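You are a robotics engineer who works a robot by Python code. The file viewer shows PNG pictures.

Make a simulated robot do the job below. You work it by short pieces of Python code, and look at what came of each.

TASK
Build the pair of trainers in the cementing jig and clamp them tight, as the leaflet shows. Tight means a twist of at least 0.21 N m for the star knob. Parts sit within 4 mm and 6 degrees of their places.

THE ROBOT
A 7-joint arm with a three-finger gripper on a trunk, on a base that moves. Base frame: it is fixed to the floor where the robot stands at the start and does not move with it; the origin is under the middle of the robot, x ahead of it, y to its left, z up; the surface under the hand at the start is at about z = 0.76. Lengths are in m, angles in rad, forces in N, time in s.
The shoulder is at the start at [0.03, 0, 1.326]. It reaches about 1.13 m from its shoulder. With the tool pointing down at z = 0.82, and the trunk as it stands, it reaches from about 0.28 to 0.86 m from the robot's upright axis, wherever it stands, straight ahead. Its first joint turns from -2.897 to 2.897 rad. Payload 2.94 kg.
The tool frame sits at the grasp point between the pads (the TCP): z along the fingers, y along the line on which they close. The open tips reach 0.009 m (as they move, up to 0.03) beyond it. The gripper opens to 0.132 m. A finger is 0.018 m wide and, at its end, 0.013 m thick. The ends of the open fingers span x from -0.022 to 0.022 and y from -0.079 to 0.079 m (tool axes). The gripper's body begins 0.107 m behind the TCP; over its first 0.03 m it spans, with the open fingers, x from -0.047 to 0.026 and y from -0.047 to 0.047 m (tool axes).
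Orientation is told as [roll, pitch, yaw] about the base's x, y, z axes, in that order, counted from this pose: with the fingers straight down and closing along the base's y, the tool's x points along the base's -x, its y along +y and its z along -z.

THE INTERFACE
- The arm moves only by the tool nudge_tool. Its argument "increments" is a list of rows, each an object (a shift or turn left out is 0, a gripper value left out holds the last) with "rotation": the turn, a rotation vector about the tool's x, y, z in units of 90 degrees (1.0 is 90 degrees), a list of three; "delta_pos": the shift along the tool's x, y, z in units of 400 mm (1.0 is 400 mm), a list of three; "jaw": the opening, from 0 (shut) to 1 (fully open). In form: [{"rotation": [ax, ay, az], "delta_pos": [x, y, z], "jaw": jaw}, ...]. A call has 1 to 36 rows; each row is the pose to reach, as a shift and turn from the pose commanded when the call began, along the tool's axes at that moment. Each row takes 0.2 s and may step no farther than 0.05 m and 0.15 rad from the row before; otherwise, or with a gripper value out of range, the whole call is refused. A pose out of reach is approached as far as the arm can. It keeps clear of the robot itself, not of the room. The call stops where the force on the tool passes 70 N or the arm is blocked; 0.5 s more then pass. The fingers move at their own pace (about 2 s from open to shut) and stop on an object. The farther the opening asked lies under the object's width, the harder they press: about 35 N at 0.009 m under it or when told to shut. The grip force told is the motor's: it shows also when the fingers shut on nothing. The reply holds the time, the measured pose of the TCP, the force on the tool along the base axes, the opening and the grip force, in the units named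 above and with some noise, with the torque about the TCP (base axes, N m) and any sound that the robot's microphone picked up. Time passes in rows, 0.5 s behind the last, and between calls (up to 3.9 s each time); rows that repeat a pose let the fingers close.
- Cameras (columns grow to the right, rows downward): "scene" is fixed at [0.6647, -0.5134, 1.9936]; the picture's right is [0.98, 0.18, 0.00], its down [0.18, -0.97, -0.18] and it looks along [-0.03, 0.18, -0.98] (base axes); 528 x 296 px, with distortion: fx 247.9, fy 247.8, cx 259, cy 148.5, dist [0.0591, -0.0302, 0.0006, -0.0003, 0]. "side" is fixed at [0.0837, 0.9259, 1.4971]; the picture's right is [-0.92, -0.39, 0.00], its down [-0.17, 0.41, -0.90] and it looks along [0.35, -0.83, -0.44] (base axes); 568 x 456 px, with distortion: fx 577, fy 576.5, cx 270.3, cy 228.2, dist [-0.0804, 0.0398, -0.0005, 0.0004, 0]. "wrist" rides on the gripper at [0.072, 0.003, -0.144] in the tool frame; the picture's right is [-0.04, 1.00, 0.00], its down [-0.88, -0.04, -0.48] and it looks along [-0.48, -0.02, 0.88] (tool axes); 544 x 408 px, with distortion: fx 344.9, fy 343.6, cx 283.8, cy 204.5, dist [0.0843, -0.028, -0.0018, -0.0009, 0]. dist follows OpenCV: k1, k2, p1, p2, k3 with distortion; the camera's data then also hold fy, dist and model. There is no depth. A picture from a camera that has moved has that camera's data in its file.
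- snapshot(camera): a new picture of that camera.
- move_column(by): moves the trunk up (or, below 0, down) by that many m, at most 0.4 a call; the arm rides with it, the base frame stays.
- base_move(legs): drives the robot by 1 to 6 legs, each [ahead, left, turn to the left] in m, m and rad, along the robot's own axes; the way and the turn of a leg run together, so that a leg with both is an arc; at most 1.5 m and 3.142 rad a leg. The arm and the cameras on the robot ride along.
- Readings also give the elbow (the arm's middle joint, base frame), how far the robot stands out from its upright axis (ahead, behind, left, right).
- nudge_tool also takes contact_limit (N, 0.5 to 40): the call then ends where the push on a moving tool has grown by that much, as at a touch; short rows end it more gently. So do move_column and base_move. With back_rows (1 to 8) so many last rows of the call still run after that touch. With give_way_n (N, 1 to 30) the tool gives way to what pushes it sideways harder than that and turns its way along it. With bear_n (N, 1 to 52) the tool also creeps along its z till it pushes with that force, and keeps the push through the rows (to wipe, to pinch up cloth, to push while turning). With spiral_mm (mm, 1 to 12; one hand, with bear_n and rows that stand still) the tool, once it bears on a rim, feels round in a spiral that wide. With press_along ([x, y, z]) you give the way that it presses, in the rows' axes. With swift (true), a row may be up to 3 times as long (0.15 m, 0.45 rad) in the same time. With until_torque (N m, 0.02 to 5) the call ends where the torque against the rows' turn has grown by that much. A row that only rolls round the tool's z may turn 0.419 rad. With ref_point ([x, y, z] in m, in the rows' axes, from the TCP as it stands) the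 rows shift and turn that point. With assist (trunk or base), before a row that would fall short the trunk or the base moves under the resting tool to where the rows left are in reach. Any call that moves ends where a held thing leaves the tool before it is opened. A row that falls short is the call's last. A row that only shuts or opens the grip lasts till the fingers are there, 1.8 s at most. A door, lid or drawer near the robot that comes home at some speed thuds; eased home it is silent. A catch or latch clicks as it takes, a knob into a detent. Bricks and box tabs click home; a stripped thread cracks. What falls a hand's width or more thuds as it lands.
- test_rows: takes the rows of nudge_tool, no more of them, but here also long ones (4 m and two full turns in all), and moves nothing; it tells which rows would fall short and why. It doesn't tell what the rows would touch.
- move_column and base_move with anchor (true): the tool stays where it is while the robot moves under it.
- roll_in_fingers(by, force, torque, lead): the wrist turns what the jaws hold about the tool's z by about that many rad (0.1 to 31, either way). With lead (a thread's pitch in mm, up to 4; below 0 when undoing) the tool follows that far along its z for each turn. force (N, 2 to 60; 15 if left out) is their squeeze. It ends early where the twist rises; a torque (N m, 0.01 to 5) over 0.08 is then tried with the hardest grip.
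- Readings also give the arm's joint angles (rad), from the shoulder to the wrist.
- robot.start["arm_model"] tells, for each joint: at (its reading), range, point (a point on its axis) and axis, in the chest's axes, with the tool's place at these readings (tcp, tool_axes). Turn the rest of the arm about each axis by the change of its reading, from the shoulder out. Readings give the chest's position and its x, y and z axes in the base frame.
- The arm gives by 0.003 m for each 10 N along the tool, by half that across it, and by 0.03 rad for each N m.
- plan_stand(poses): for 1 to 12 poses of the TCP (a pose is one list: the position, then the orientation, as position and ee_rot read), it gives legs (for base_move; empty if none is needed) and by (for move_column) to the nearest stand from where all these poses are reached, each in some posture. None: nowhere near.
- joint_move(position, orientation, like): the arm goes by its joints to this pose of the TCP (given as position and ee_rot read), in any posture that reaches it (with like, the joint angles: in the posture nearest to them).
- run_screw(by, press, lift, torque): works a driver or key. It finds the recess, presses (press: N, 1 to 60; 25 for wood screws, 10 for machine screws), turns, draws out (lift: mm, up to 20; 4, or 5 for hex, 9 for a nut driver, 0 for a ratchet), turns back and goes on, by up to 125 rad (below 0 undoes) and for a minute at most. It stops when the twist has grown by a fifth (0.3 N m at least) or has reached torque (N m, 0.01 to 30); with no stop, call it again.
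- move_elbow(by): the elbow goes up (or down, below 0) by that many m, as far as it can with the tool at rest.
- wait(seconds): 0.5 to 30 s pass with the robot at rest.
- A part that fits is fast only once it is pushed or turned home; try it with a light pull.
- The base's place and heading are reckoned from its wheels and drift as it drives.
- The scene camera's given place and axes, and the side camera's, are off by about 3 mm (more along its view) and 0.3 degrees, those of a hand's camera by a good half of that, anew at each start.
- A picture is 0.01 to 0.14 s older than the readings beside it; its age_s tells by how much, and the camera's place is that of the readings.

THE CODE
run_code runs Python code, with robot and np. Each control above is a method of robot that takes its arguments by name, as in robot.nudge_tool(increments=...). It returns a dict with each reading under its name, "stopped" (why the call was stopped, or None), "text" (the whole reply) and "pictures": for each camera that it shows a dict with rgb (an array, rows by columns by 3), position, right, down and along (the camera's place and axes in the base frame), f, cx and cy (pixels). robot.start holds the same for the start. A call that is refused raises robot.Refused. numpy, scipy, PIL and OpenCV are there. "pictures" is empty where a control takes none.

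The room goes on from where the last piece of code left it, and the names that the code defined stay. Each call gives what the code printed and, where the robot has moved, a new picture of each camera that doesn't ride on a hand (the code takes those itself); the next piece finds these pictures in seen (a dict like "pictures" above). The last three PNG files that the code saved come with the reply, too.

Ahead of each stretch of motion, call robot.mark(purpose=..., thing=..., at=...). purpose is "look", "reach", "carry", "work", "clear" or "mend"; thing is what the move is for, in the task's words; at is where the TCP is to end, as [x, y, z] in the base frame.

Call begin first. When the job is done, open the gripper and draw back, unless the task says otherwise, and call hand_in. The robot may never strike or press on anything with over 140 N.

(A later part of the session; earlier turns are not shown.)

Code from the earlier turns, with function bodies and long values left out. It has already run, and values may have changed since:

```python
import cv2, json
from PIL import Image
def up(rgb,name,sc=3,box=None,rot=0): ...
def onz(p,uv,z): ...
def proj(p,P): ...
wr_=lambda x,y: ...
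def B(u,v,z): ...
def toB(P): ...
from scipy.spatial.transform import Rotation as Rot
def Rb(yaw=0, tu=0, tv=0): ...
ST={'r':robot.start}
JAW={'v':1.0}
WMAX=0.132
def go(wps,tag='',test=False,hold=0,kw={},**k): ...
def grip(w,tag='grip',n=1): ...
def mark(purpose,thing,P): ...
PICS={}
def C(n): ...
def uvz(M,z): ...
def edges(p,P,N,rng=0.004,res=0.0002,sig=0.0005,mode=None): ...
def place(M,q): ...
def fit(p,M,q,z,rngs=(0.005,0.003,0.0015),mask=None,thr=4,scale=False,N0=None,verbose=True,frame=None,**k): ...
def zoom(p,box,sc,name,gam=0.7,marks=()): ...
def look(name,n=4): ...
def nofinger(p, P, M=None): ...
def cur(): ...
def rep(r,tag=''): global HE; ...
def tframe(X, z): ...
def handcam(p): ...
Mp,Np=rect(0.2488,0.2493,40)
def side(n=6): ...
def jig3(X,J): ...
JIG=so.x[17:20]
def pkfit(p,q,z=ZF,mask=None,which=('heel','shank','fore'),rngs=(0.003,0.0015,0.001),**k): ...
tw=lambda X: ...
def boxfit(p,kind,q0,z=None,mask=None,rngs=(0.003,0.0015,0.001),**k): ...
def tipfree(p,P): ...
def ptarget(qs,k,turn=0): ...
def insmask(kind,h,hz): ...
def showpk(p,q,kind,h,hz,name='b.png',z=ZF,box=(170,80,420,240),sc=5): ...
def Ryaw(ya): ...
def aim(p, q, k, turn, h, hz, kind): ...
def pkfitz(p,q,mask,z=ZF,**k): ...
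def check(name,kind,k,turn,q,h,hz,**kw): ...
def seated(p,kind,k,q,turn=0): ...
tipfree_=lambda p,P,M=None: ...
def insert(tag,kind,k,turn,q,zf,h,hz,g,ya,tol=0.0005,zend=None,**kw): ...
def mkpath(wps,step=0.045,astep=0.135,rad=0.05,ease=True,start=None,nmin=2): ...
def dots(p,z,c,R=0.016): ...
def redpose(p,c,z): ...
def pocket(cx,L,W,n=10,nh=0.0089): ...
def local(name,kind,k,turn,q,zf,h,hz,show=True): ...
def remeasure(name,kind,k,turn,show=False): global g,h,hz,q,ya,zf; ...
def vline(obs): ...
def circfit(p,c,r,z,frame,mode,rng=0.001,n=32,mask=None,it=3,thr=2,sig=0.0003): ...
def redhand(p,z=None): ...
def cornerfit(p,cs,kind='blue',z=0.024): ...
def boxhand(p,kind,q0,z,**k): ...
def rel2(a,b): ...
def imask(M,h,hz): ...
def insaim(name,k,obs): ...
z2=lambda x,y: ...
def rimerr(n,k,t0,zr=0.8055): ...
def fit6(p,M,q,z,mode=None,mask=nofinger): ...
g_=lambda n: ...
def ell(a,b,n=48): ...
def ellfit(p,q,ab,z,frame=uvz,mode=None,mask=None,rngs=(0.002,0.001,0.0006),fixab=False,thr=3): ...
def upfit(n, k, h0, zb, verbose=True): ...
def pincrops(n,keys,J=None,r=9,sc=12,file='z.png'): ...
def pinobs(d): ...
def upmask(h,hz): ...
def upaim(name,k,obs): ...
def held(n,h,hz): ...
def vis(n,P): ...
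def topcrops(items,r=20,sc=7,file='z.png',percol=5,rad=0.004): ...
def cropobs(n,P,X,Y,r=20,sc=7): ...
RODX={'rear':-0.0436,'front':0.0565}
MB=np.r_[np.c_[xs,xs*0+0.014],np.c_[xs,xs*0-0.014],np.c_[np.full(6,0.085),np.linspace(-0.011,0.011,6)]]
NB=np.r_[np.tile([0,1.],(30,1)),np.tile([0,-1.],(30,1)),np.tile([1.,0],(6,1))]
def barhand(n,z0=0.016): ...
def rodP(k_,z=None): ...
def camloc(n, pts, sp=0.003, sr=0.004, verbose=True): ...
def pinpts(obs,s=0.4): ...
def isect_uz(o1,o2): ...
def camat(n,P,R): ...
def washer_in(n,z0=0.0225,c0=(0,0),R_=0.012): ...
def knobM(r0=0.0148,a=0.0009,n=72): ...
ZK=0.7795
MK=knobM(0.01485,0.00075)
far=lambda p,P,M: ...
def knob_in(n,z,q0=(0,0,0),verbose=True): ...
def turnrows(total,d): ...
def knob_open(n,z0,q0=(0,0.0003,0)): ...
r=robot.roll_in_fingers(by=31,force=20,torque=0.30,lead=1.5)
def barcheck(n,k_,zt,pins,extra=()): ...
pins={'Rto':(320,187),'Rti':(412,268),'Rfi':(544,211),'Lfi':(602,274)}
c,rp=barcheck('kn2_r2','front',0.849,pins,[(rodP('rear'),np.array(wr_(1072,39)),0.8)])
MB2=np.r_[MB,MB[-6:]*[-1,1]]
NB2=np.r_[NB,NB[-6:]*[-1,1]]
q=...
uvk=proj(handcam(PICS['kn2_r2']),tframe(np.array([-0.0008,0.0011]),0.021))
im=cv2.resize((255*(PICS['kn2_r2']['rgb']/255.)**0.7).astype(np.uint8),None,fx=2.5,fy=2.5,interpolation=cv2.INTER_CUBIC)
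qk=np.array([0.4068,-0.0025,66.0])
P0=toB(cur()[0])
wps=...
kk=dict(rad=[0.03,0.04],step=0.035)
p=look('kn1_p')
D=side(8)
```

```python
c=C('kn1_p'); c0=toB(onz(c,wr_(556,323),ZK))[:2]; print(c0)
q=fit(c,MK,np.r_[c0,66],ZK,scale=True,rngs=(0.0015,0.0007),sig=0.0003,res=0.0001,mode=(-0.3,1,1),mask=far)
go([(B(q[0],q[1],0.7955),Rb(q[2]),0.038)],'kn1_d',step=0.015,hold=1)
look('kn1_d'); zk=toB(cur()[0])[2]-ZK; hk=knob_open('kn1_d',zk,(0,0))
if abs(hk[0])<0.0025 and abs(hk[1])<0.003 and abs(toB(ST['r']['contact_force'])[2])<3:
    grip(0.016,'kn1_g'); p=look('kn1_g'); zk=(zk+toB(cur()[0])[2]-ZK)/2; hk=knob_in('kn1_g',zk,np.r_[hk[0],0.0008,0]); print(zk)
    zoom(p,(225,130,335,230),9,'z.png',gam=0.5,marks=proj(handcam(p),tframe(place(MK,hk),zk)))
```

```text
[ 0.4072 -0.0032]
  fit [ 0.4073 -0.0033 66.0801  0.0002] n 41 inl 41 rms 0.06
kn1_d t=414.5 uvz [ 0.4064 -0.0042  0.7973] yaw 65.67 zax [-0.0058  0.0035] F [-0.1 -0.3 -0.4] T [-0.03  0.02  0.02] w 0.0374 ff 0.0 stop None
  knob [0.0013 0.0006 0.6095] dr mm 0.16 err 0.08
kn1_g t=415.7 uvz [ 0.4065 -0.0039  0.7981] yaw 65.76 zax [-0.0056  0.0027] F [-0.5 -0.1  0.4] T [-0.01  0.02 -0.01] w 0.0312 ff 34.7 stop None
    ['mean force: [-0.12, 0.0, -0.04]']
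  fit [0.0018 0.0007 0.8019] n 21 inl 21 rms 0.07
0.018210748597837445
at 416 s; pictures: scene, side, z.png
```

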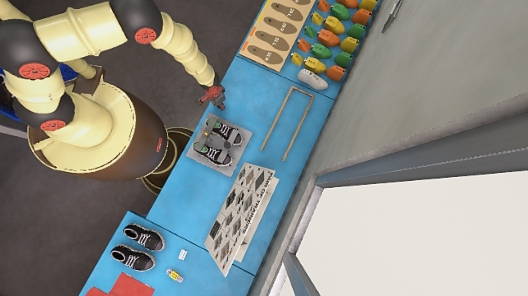

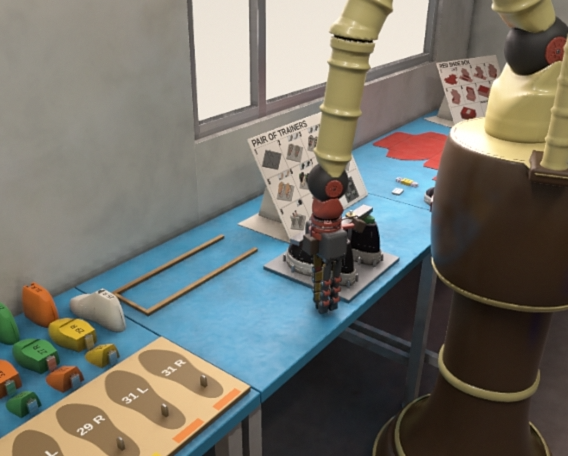

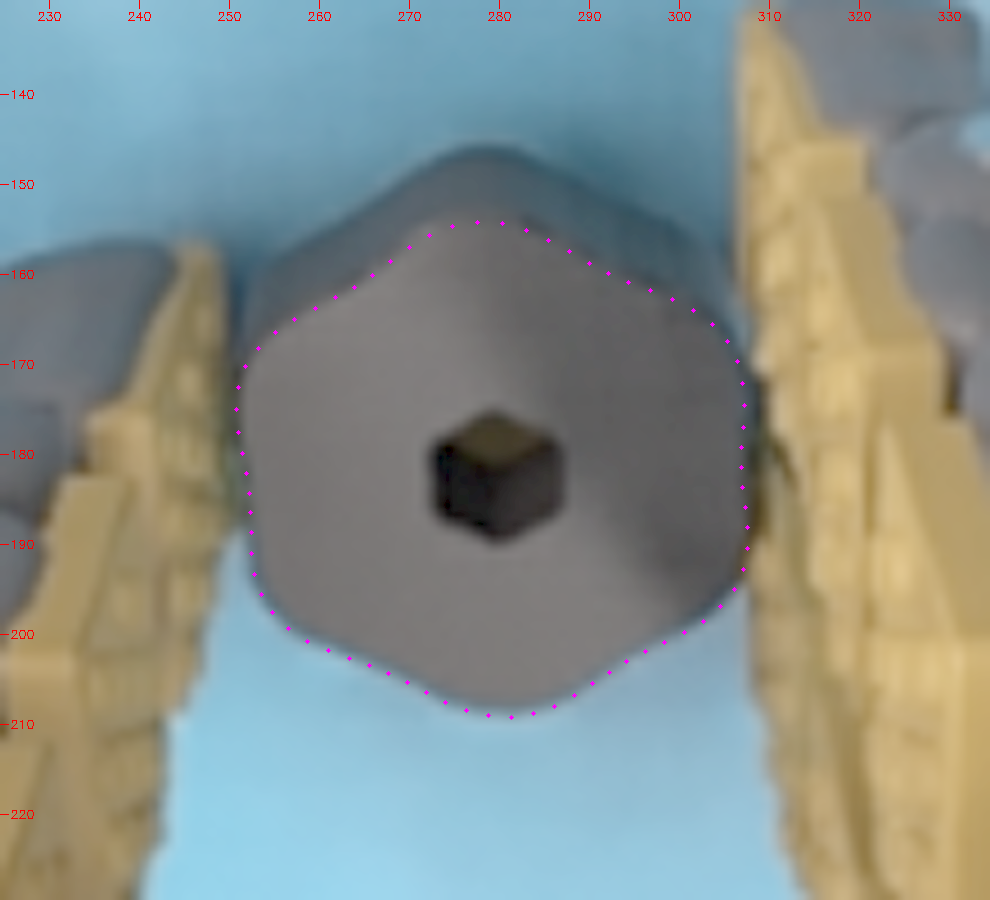

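```python
zk=0.0175; P0=toB(cur()[0]); g=np.array([0.4513,-0.183])
wps=[(B(P0[0],P0[1],0.995),Rb(75),None),(B(g[0],g[1],0.995),Rb(89.6),None),(B(g[0],g[1],0.968),Rb(89.6),None)]
kk=dict(rad=[0.06,0.018],step=0.035)
mark('carry','star knob',B(g[0],g[1],0.960))
go(wps,'kn1_h',hold=1,**kk)
p=look('kn1_h'); up((255*(p['rgb']/255.)**0.7).astype(np.uint8),'w.png',2); hk=knob_in('kn1_h',zk,hk)
pincrops('kn1_h',['Rho','Rhi','Rfi','Lfi'],file='a.png',r=14,sc=9)
zoom(p,(235,125,325,215),10,'z.png',gam=0.5); print(ST['r']["joints allow a turn about the tool's z of"])
```

```text
kn1_h t=419.3 uvz [ 0.4517 -0.1825  0.9702] yaw 89.70 zax [ 0.0005 -0.0014] F [-0.   0.5 -0.9] T [ 0.02 -0.04  0.01] w 0.0312 ff 34.7 stop None
  fit [0.0014 0.0006 1.26  ] n 21 inl 21 rms 0.09
[4.014, -1.92]
at 419 s; pictures: scene, side, w.png, a.png, z.png
```

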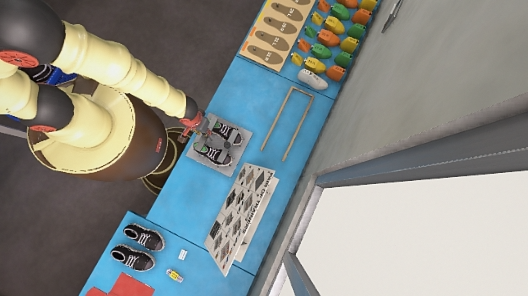

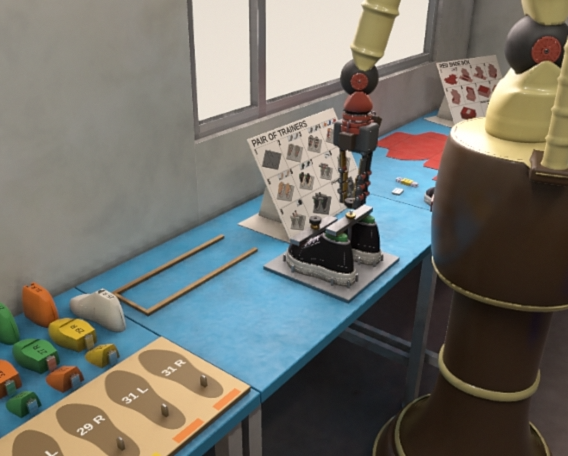

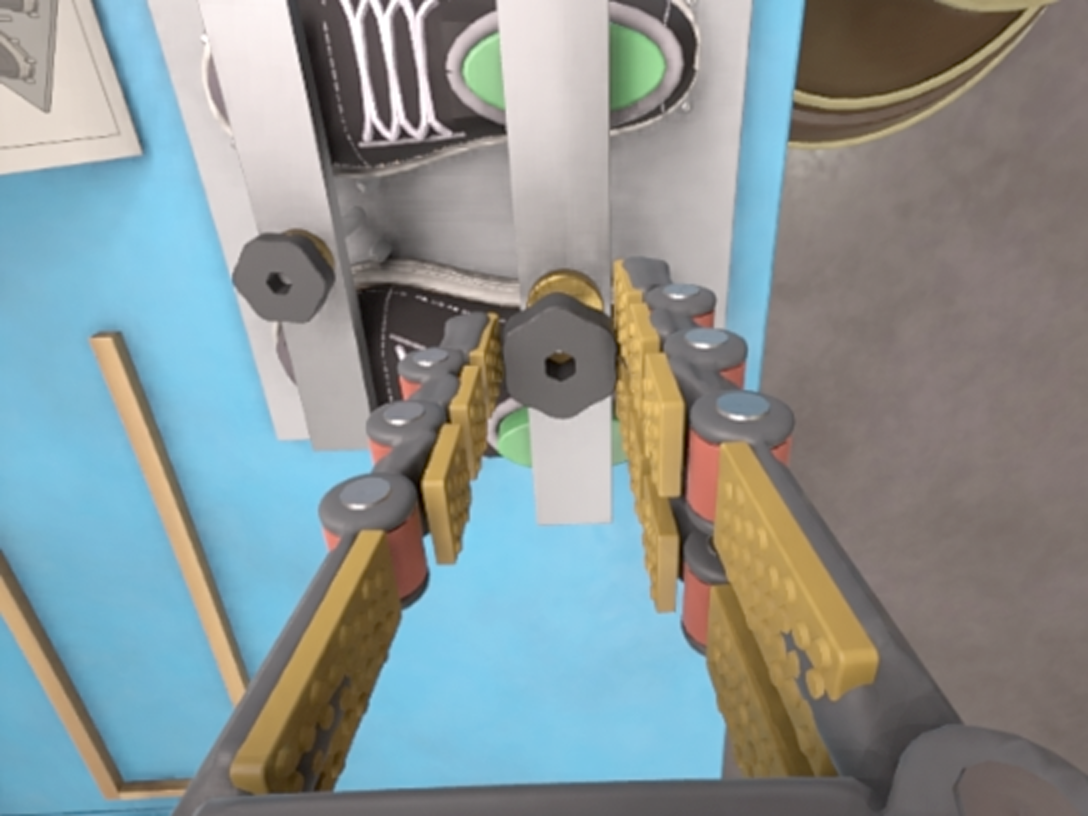

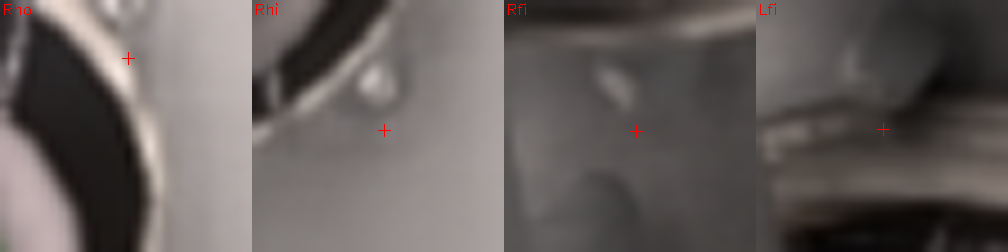

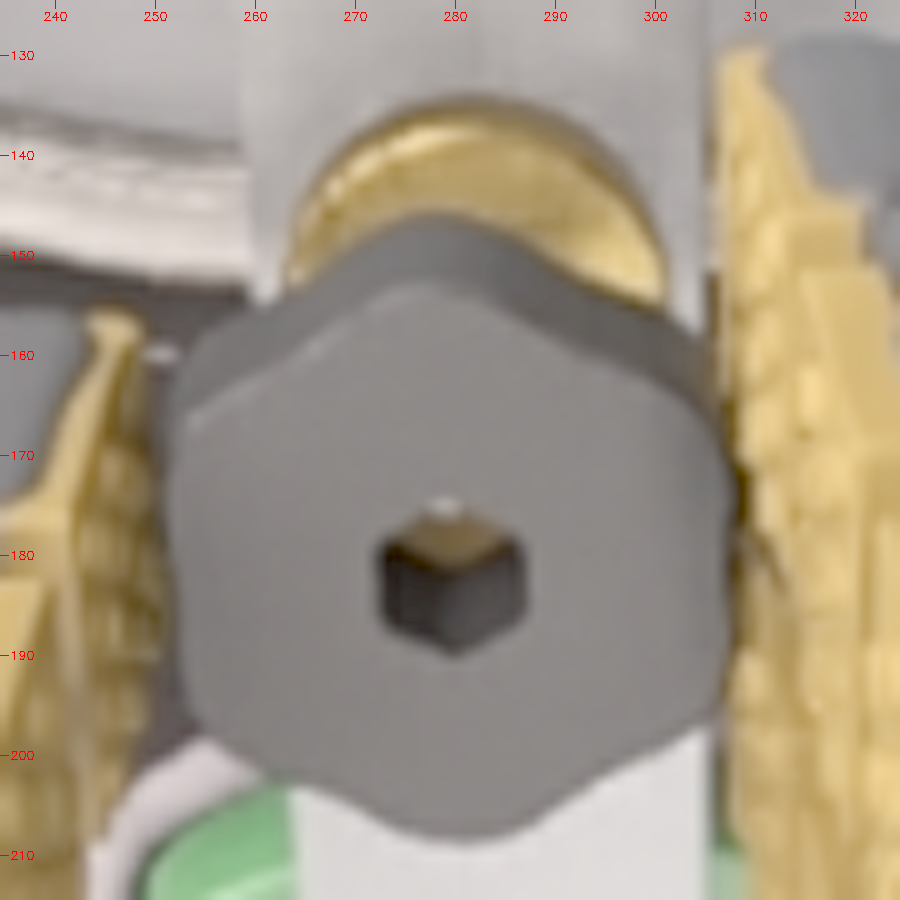

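```python
t0=handcam(PICS['wa2_o']); print('rod in wa2_o',circfit(t0,[0.0003,0.0005],0.003,0.0235-0.0125,tframe,(-1,-1,-1),rng=0.002))
def under(n,zb0):
    ht=handcam(PICS[n]); m=lambda p,P_,M:nofinger(p,P_)&((M[:,0]>0.04)|(M[:,0]<-0.025))
    q=fit(ht,MB,[0,0.001,0],zb0,N0=NB,mask=m,frame=tframe,scale=True,rngs=(0.004,0.002,0.001))
    a_=np.radians(np.linspace(180-60,180+60,25)); N_=np.c_[np.cos(a_),np.sin(a_)]; c=np.array([q[0]*0,q[1]])
    for i in range(3):
        P=tframe(c+0.0117*N_,zb0); d,b=edges(ht,P,tframe(c+1.0117*N_,zb0)-P,rng=0.002,mode=(0,0,1),sig=0.0003,res=0.0001); c=c+np.linalg.lstsq(N_,d,rcond=None)[0]
    print(n,'washer centre',c); return c
under('kn2_h',0.9099-0.8495)
obs=pinobs({'Rhi':(377,86),'Rfi':(615,87),'Lfi':(858,72)})
pts=pinpts(obs,0.6)+[(jig3([RODX['front'],0,0.8752],JIG),np.array(wr_(279,283)),0.7)]
P,R=camloc('kn1_h',pts,sp=0.004,sr=0.003)
hole=P+R@tframe(np.array([0.0014,0.0006]),zk+0.018); err=toB(rodP('rear')-hole); print(toB(P),toB(hole),err*1000, Rot.from_matrix(R@Rb().T).as_euler('zxy',degrees=True))
for zb0 in (0.060,0.062): under('kn1_h',zb0)
```

```text
rod in wa2_o (array([-0.0007,  0.0008]), np.float64(0.0029102430877219415), 32)
  fit [ 0.      0.0007 -0.6587  0.    ] n 39 inl 39 rms 0.19
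kn2_h washer centre [-0.0007  0.0008]
  shift mm [-1.26  3.81 -0.14] rot [0.0029 0.     0.0024] res [-0.4 -0.7 -0.1 -0.4  0.8  3.  -0.1 -1.4] sd mm [0.64 0.53 1.04]
[ 0.4504 -0.1787  0.9701] [ 0.4498 -0.1772  0.9346] [[-1.0344 -0.5192 -7.7904]] [89.8387  0.0719 -0.049 ]
  fit [ 0.0002  0.002  -0.3322 -0.0003] n 39 inl 39 rms 0.09
kn1_h washer centre [0.0003 0.0019]
  fit [ 0.0016  0.0019 -0.3211 -0.0001] n 39 inl 39 rms 0.11
kn1_h washer centre [0.0009 0.0019]
at 419 s; pictures: none, as the robot has not moved
```

```python
P0=toB(cur()[0]); a=P0[:2]+[-0.0013,0.0]
go([(B(a[0],a[1],P0[2]-0.003),None,None),(B(a[0],a[1],P0[2]-0.019),None,None)],'kn1_i',step=0.002,ease=False,rad=0.0005,kw=dict(contact_limit=5))
p=look('kn1_i'); up((255*(p['rgb']/255.)**0.7).astype(np.uint8),'w.png',2); hk2=knob_in('kn1_i',zk,hk)
Image.fromarray(np.hstack([zoom(PICS[n],(240,125,320,215),8,None,gam=0.5) for n in('kn2_i','kn1_i')])).save('z.png')
under('kn1_i',0.063-(P0[2]-toB(cur()[0])[2]))
```

```text
kn1_i t=421.3 uvz [ 0.4513 -0.1842  0.9589] yaw 89.83 zax [ 0.0004 -0.0001] F [-0.3  0.5 -1.7] T [-0.02  0.06  0.05] w 0.0312 ff 34.8 stop stopped in row 8: the force on the tool changed by as much as was asked; the commanded pose now lies on the row's line, as far along as the tool got
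    ["stopped in row 8: the force on the tool changed by as much as was asked; the commanded pose now lies on the row's line, as far along as the tool got"]
  fit [0.0012 0.0006 0.8821] n 20 inl 20 rms 0.05
  fit [ 0.0031  0.     -0.3605 -0.    ] n 40 inl 40 rms 0.11
kn1_i washer centre [0.0016 0.0001]
at 421 s; pictures: scene, side, w.png, z.png
```

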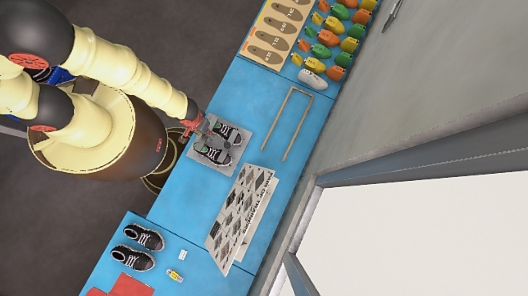

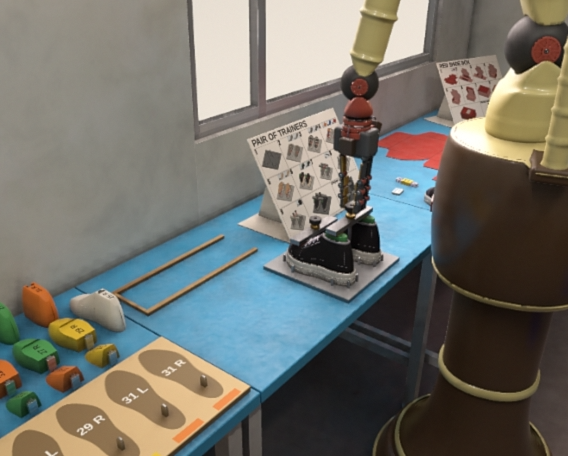

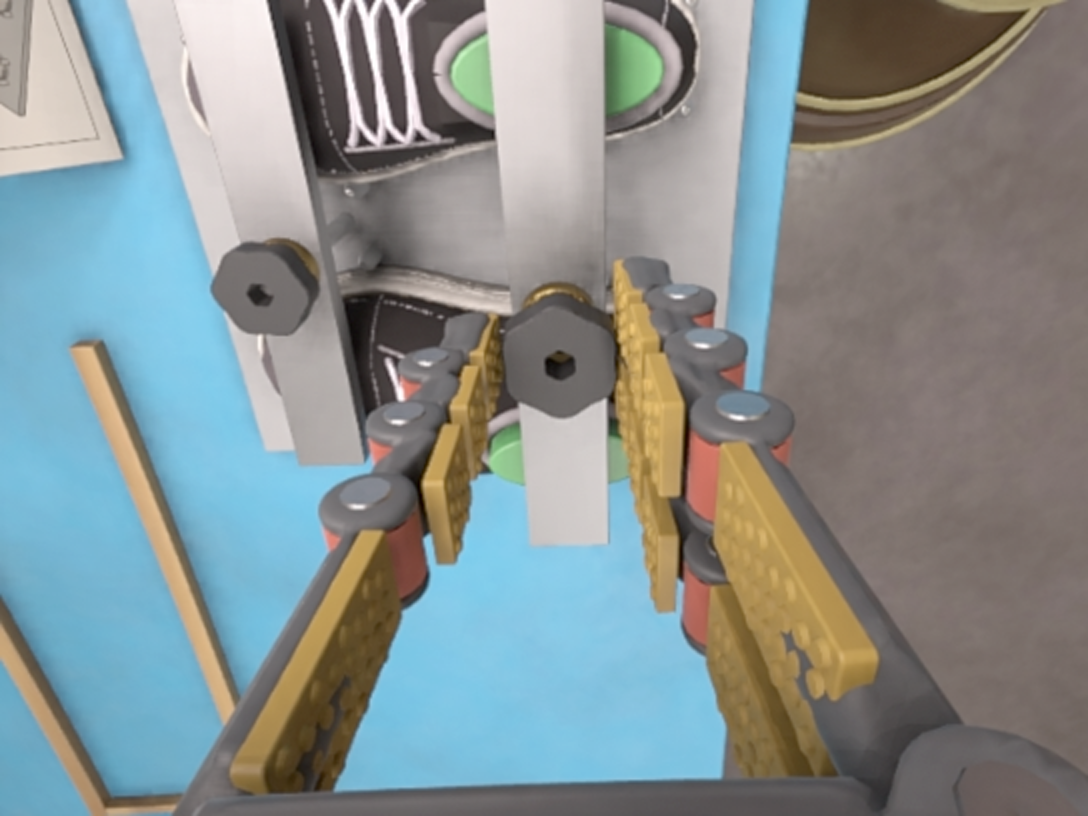

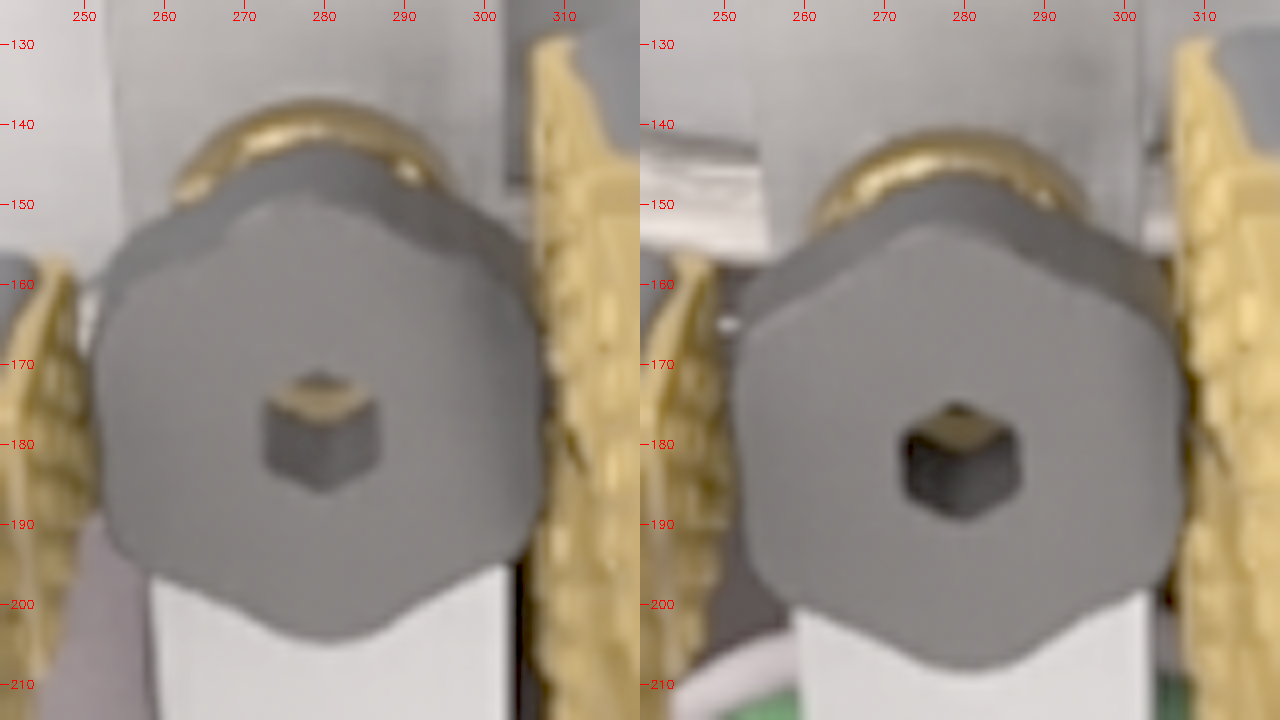

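```python
P0=toB(cur()[0]); mark('work','star knob',B(P0[0],P0[1],P0[2]-0.007))
r=robot.nudge_tool(increments=turnrows(3.6,0.28),bear_n=5,until_torque=0.15,ref_point=[-0.0013,0.0005,0.03])
rep(r,'kn1_t1')
p=look('kn1_t1'); up((255*(p['rgb']/255.)**0.7).astype(np.uint8),'w.png',2); hk2=knob_open('kn1_t1',zk,hk); print(r['joint angles'])
```

```text
kn1_t1 t=424.4 uvz [ 0.4521 -0.1796  0.9577] yaw -116.63 zax [-0.0015  0.0013] F [-2.2  2.8  3.2] T [0.11 0.02 0.  ] w 0.0312 ff 35.2 stop None
  knob [ 0.0009  0.0007 60.6229] dr mm 0.17 err 0.10
[-0.257, 0.07, 0.946, 1.909, 0.014, 0.211, 2.546]
at 424 s; pictures: scene, side, w.png
```

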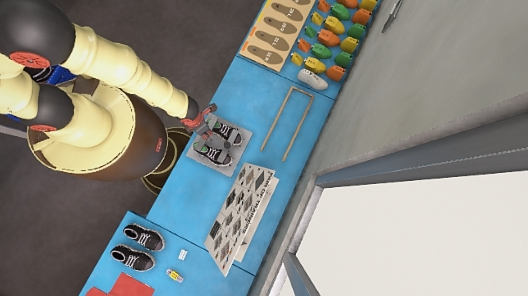

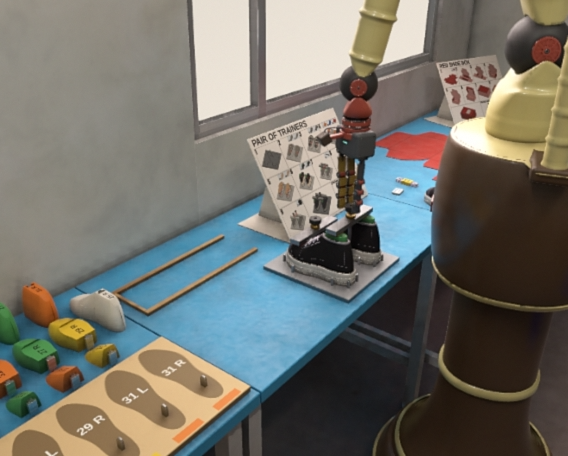

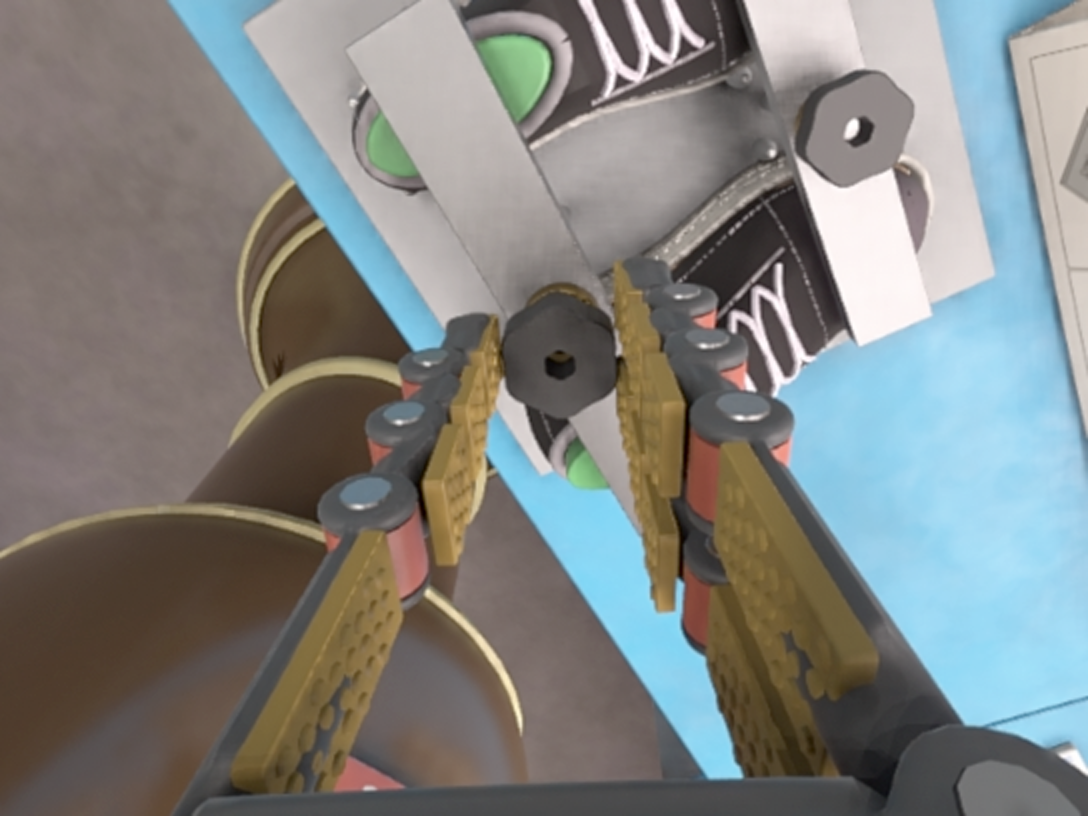

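```python
r=robot.roll_in_fingers(by=31,force=20,torque=0.30,lead=1.5); rep(r,'kn1_r1'); JAW['v']=r['grip_width']/WMAX
p=look('kn1_r1'); up((255*(p['rgb']/255.)**0.7).astype(np.uint8),'w.png',2); q=knob_open('kn1_r1',0.019,(0,0.0003))
D=side(8); zoom(D,(290,190,370,250),12,'d.png',gam=0.6)
```

```text
kn1_r1 t=484.0 uvz [ 0.45   -0.1813  0.9549] yaw -117.31 zax [-0.003   0.0003] F [0.1 0.2 0.5] T [-0.04 -0.03 -0.01] w 0.0468 ff 0.1 stop None
    ['mean force: [-0.16, -0.03, -0.44]', 'fingers rolled: 15.708', 'strokes: 6']
  knob [-0.0005  0.0008 63.0165] dr mm 0.31 err 0.04
at 484 s; pictures: scene, side, w.png, d.png
```

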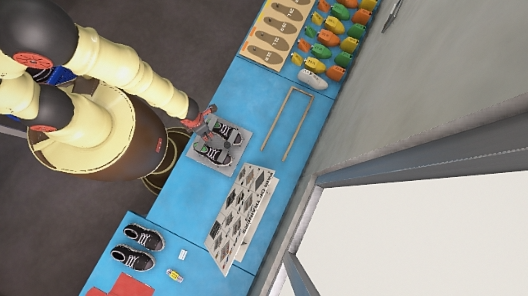

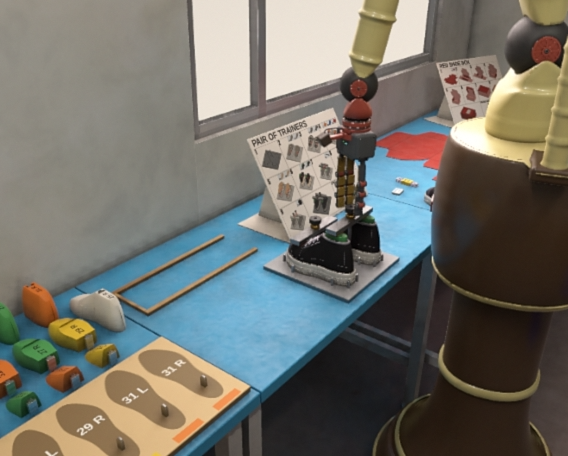

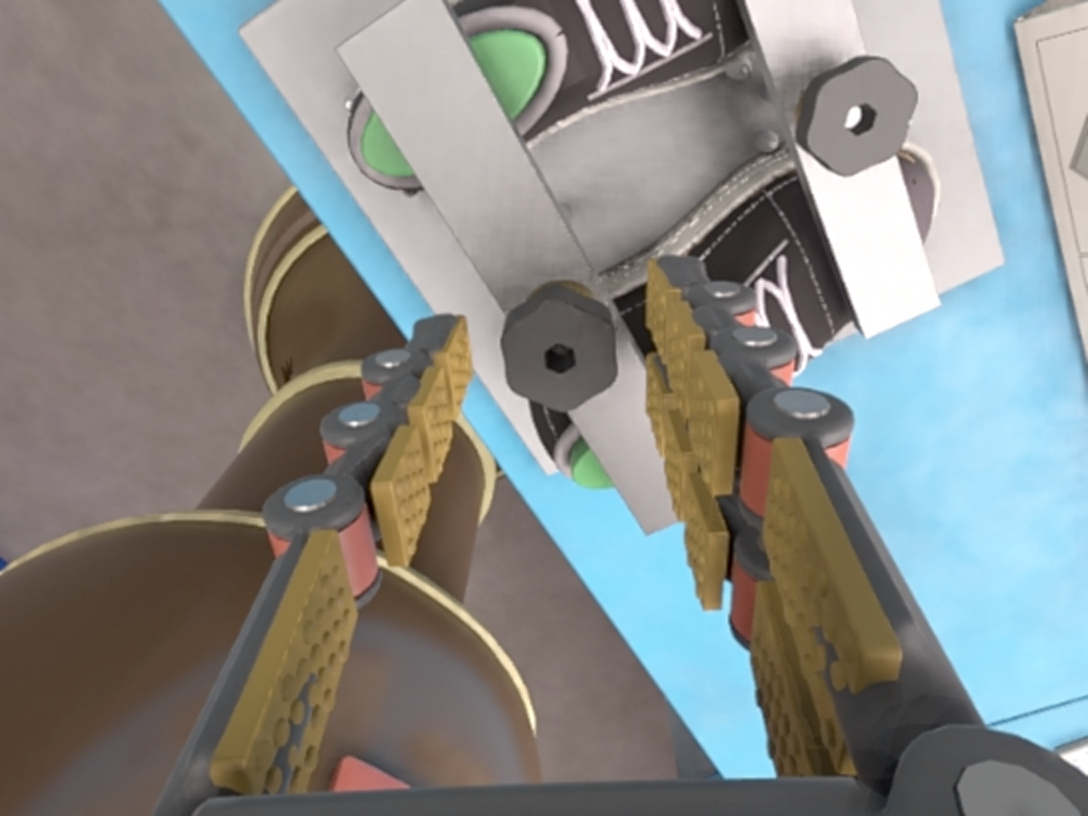

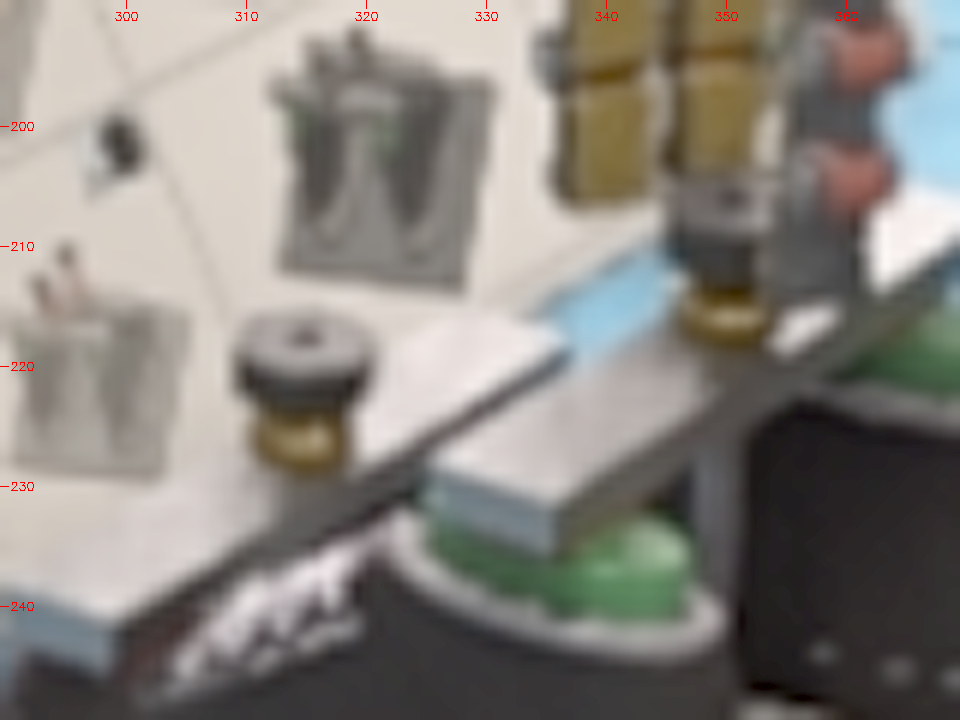

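```python
r=robot.roll_in_fingers(by=31,force=20,torque=0.30,lead=1.5); rep(r,'kn1_r2'); JAW['v']=r['grip_width']/WMAX
p=look('kn1_r2'); up((255*(p['rgb']/255.)**0.7).astype(np.uint8),'w.png',2); q=knob_open('kn1_r2',0.019,(0,0.0003))
D=side(8); zoom(D,(290,190,370,250),12,'d.png',gam=0.6)
```

```text
kn1_r2 t=519.2 uvz [ 0.45   -0.1801  0.9544] yaw -59.47 zax [-0.0063 -0.0079] F [-0.  -0.7 -1.8] T [-0.03 -0.02  0.  ] w 0.0458 ff 0.1 stop the twist at the wrist rose to the torque asked for
    ['mean force: [-0.29, 0.28, -0.55]', 'fingers rolled: 5.411', 'strokes: 4', 'stopped: the twist at the wrist rose to the torque asked for']
  knob [-0.0004  0.0005 64.1172] dr mm 0.17 err 0.08
at 519 s; pictures: scene, side, w.png, d.png
```

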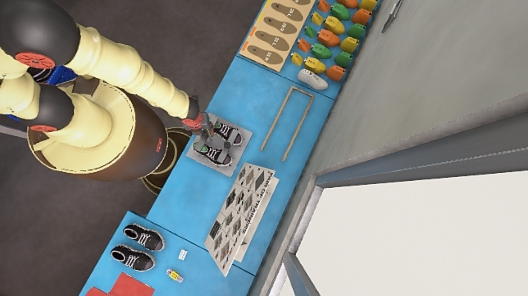

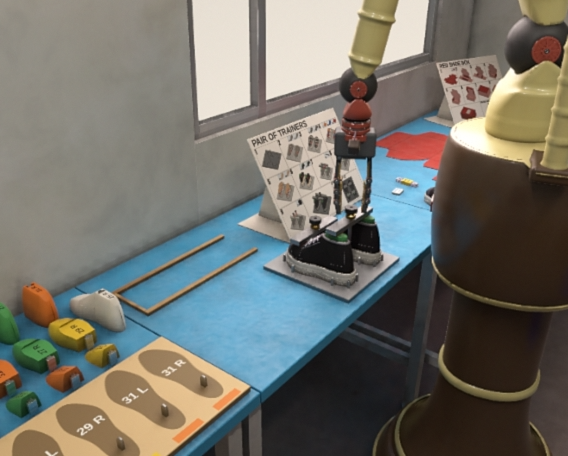

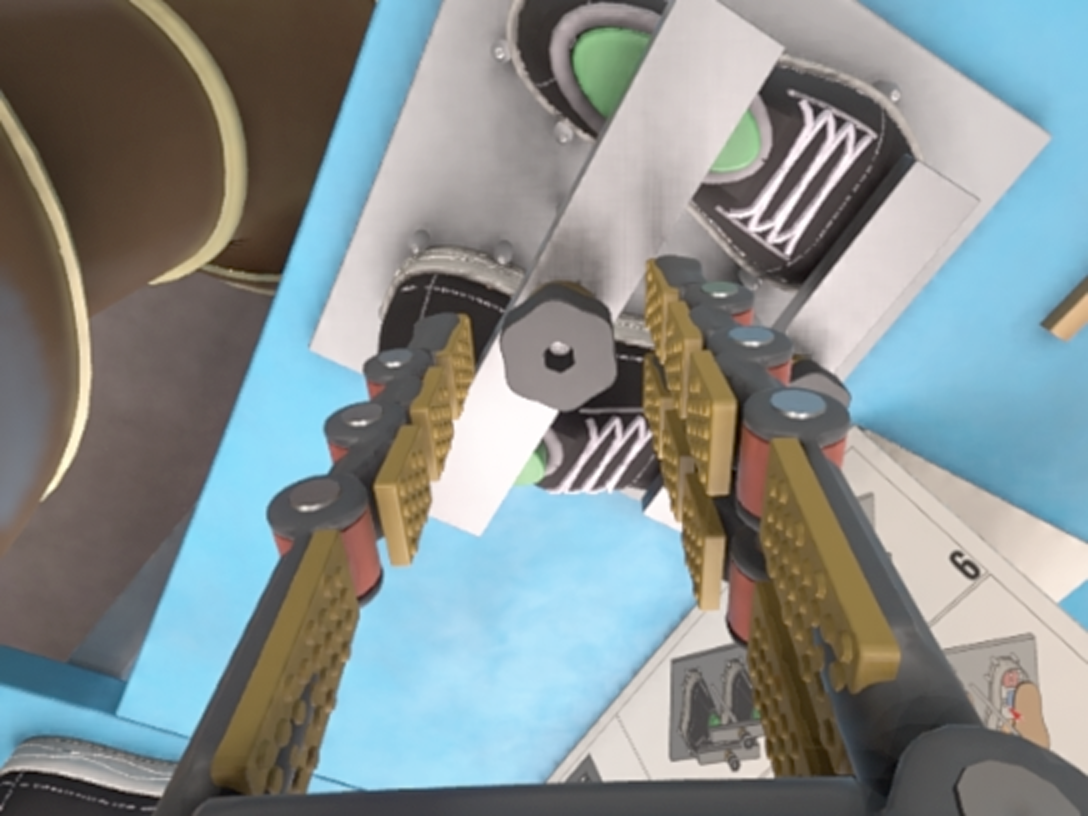

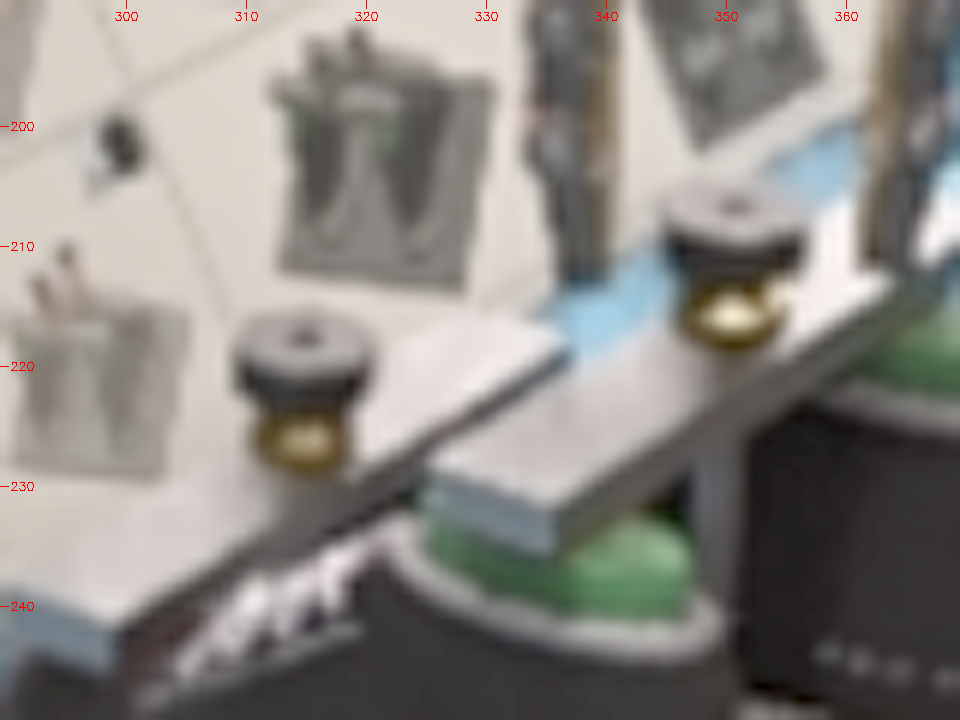

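```python
p=look('kn1_r2b',12)
Image.fromarray(np.hstack([zoom(p,(245,135,315,210),9,None,gam=0.6),zoom(PICS['kn1_r1'],(392,20,467,95),9,None,gam=0.6)])).save('z.png')
Image.fromarray(np.hstack([zoom(PICS['kn1_h'],(108,103,178,173),9,None,gam=0.55),zoom(PICS['kn1_i'],(98,108,168,178),9,None,gam=0.55)])).save('a.png')
D=side(30); D0=D
Image.fromarray(np.hstack([zoom(D,(304,210,326,234),30,None,gam=0.6),zoom(D,(340,199,362,223),30,None,gam=0.6)])).save('d.png')
```

```text
at 519 s; pictures: z.png, a.png, d.png
```

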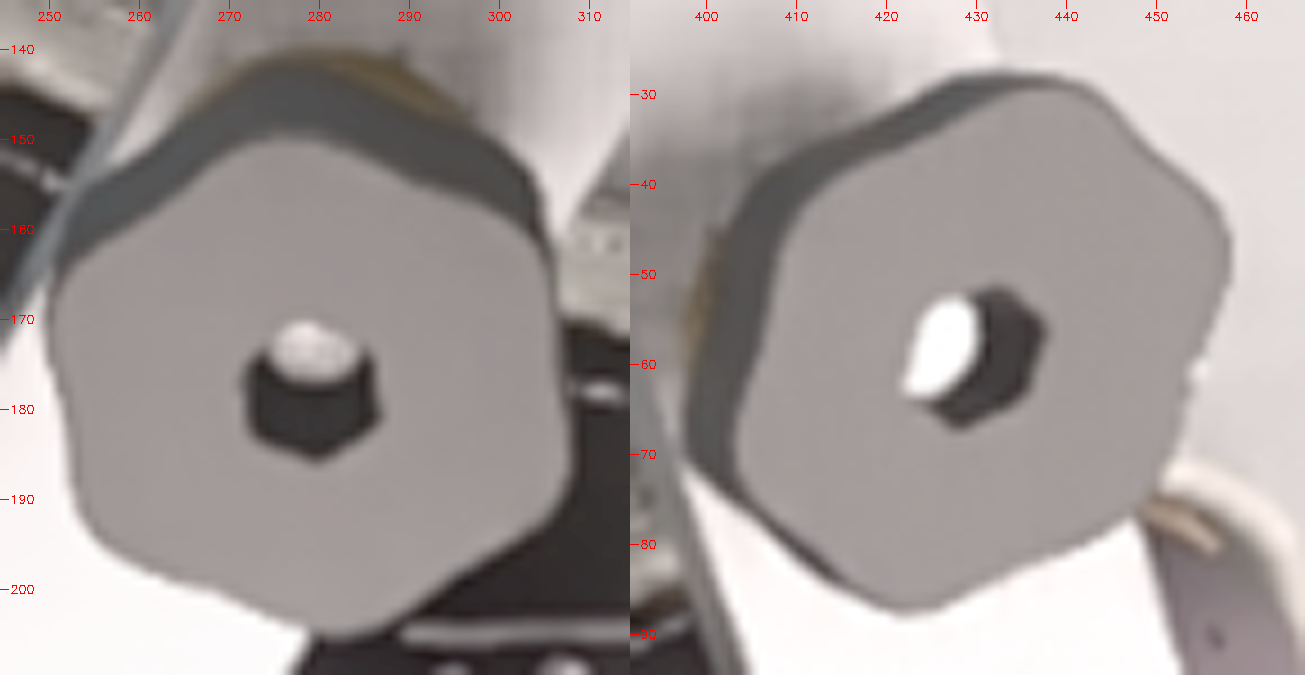

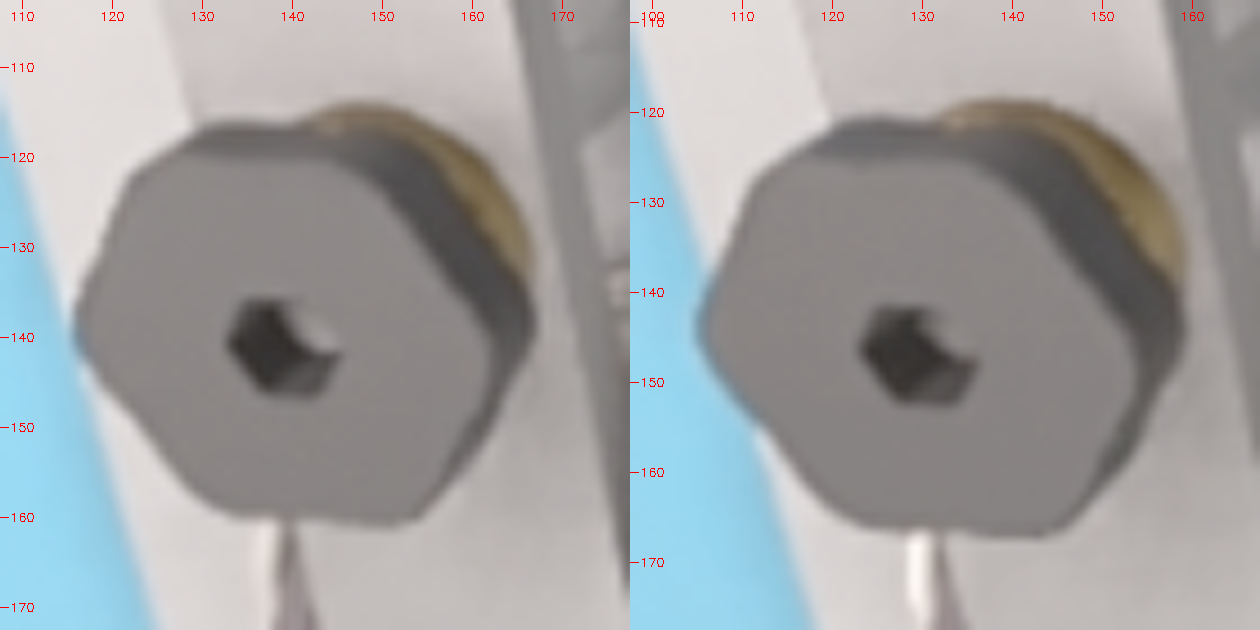

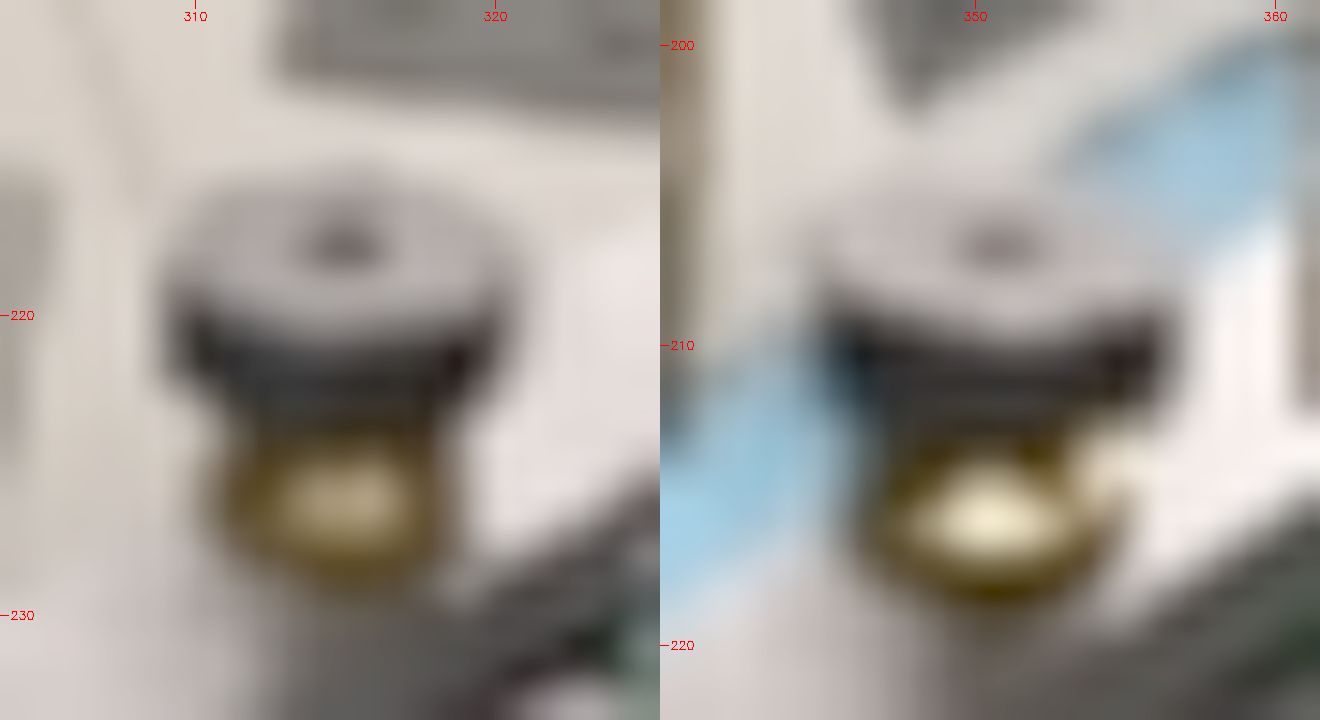

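```python
ht=handcam(PICS['kn1_r2b']); zk_=0.0185
qk_=knob_open('kn1_r2b',zk_,(-0.0005,0.0005))
for d in (0.005,0.006,0.007,0.008,0.009,0.010): print('rear d',d,proj(ht,tframe(qk_[:2]+[0.003,0],zk_+d)))
print('knob centre px',proj(ht,tframe(qk_[:2],zk_)))
# rear rod above its washer, two opposite oblique views
def viewpose(n,pins,extra): 
    P,R=camloc(n,pinpts(pins)+extra,sp=0.005,sr=0.004,verbose=False); return camat(n,P,R)
rp=toB(rodP('rear'))[0]
ca=viewpose('wa1_h',{'Lti':z2(340.0,77.6),'Lto':z2(343.3,10.9)},[(rodP('rear'),np.array(wr_(59,468)),0.3)])
cb=viewpose('kn2_h',{'Rti':(446,157),'Rto':(429,29),'Rsi':(888,152),'Lsi':(858,309)},[(rodP('rear'),np.array(wr_(1051,407)),0.3)])
for nm,c in(('wa1_h',ca),('kn2_h',cb)):
    for z in (0.913,0.914,0.915,0.916,0.917,0.918):
        cc,rr,n_=circfit(c,rp[:2],0.0116,z,uvz,(-1,-0.7,1),rng=0.003,it=3,mask=lambda p,P:(toB(P)[:,0]<rp[0]+0.004)&(abs(toB(P)[:,1]-rp[1])>0.005))
        print(nm,z,((cc-rp[:2])*1000).round(2),round(rr*1000,2),n_)
ims=[]
for nm,c,box in(('wa1_h',ca,(10,180,95,255)),('kn2_h',cb,(459,152,544,227))):
    mk=np.vstack([proj(c,uvz(ell(0.0116,0.0116)+rp[:2],z)) for z in(0.9155,0.9085)]+[proj(c,uvz(ell(0.003,0.003,12)+rp[:2],0.9268))])
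    ims.append(zoom(PICS[nm],box,9,None,marks=mk))
Image.fromarray(np.hstack(ims)).save('z.png')
```

```text
knob [-0.0007  0.0005 64.1246] dr mm 0.13 err 0.09
rear d 0.005 [279.3239 179.667 ]
rear d 0.006 [279.3401 178.8946]
rear d 0.007 [279.3561 178.1295]
rear d 0.008 [279.3719 177.3716]
rear d 0.009 [279.3876 176.6208]
rear d 0.01 [279.4032 175.8769]
knob centre px [278.9563 178.3442]
wa1_h 0.913 [-2.42 -2.37] 12.11 15
wa1_h 0.914 [-1.73 -1.78] 12.0 17
wa1_h 0.915 [-1.28 -1.39] 11.83 17
wa1_h 0.916 [-0.81 -0.98] 11.59 17
wa1_h 0.917 [ 0.65 -0.22] 11.67 14
wa1_h 0.918 [1.42 0.32] 11.56 14
kn2_h 0.913 [-2.73  2.18] 11.75 18
kn2_h 0.914 [-2.    1.64] 11.67 15
kn2_h 0.915 [-1.32  1.11] 11.58 15
kn2_h 0.916 [-0.5   0.58] 11.48 15
kn2_h 0.917 [-1.35  0.23] 11.45 12
kn2_h 0.918 [-0.6  -0.32] 11.37 12
at 519 s; pictures: z.png
```

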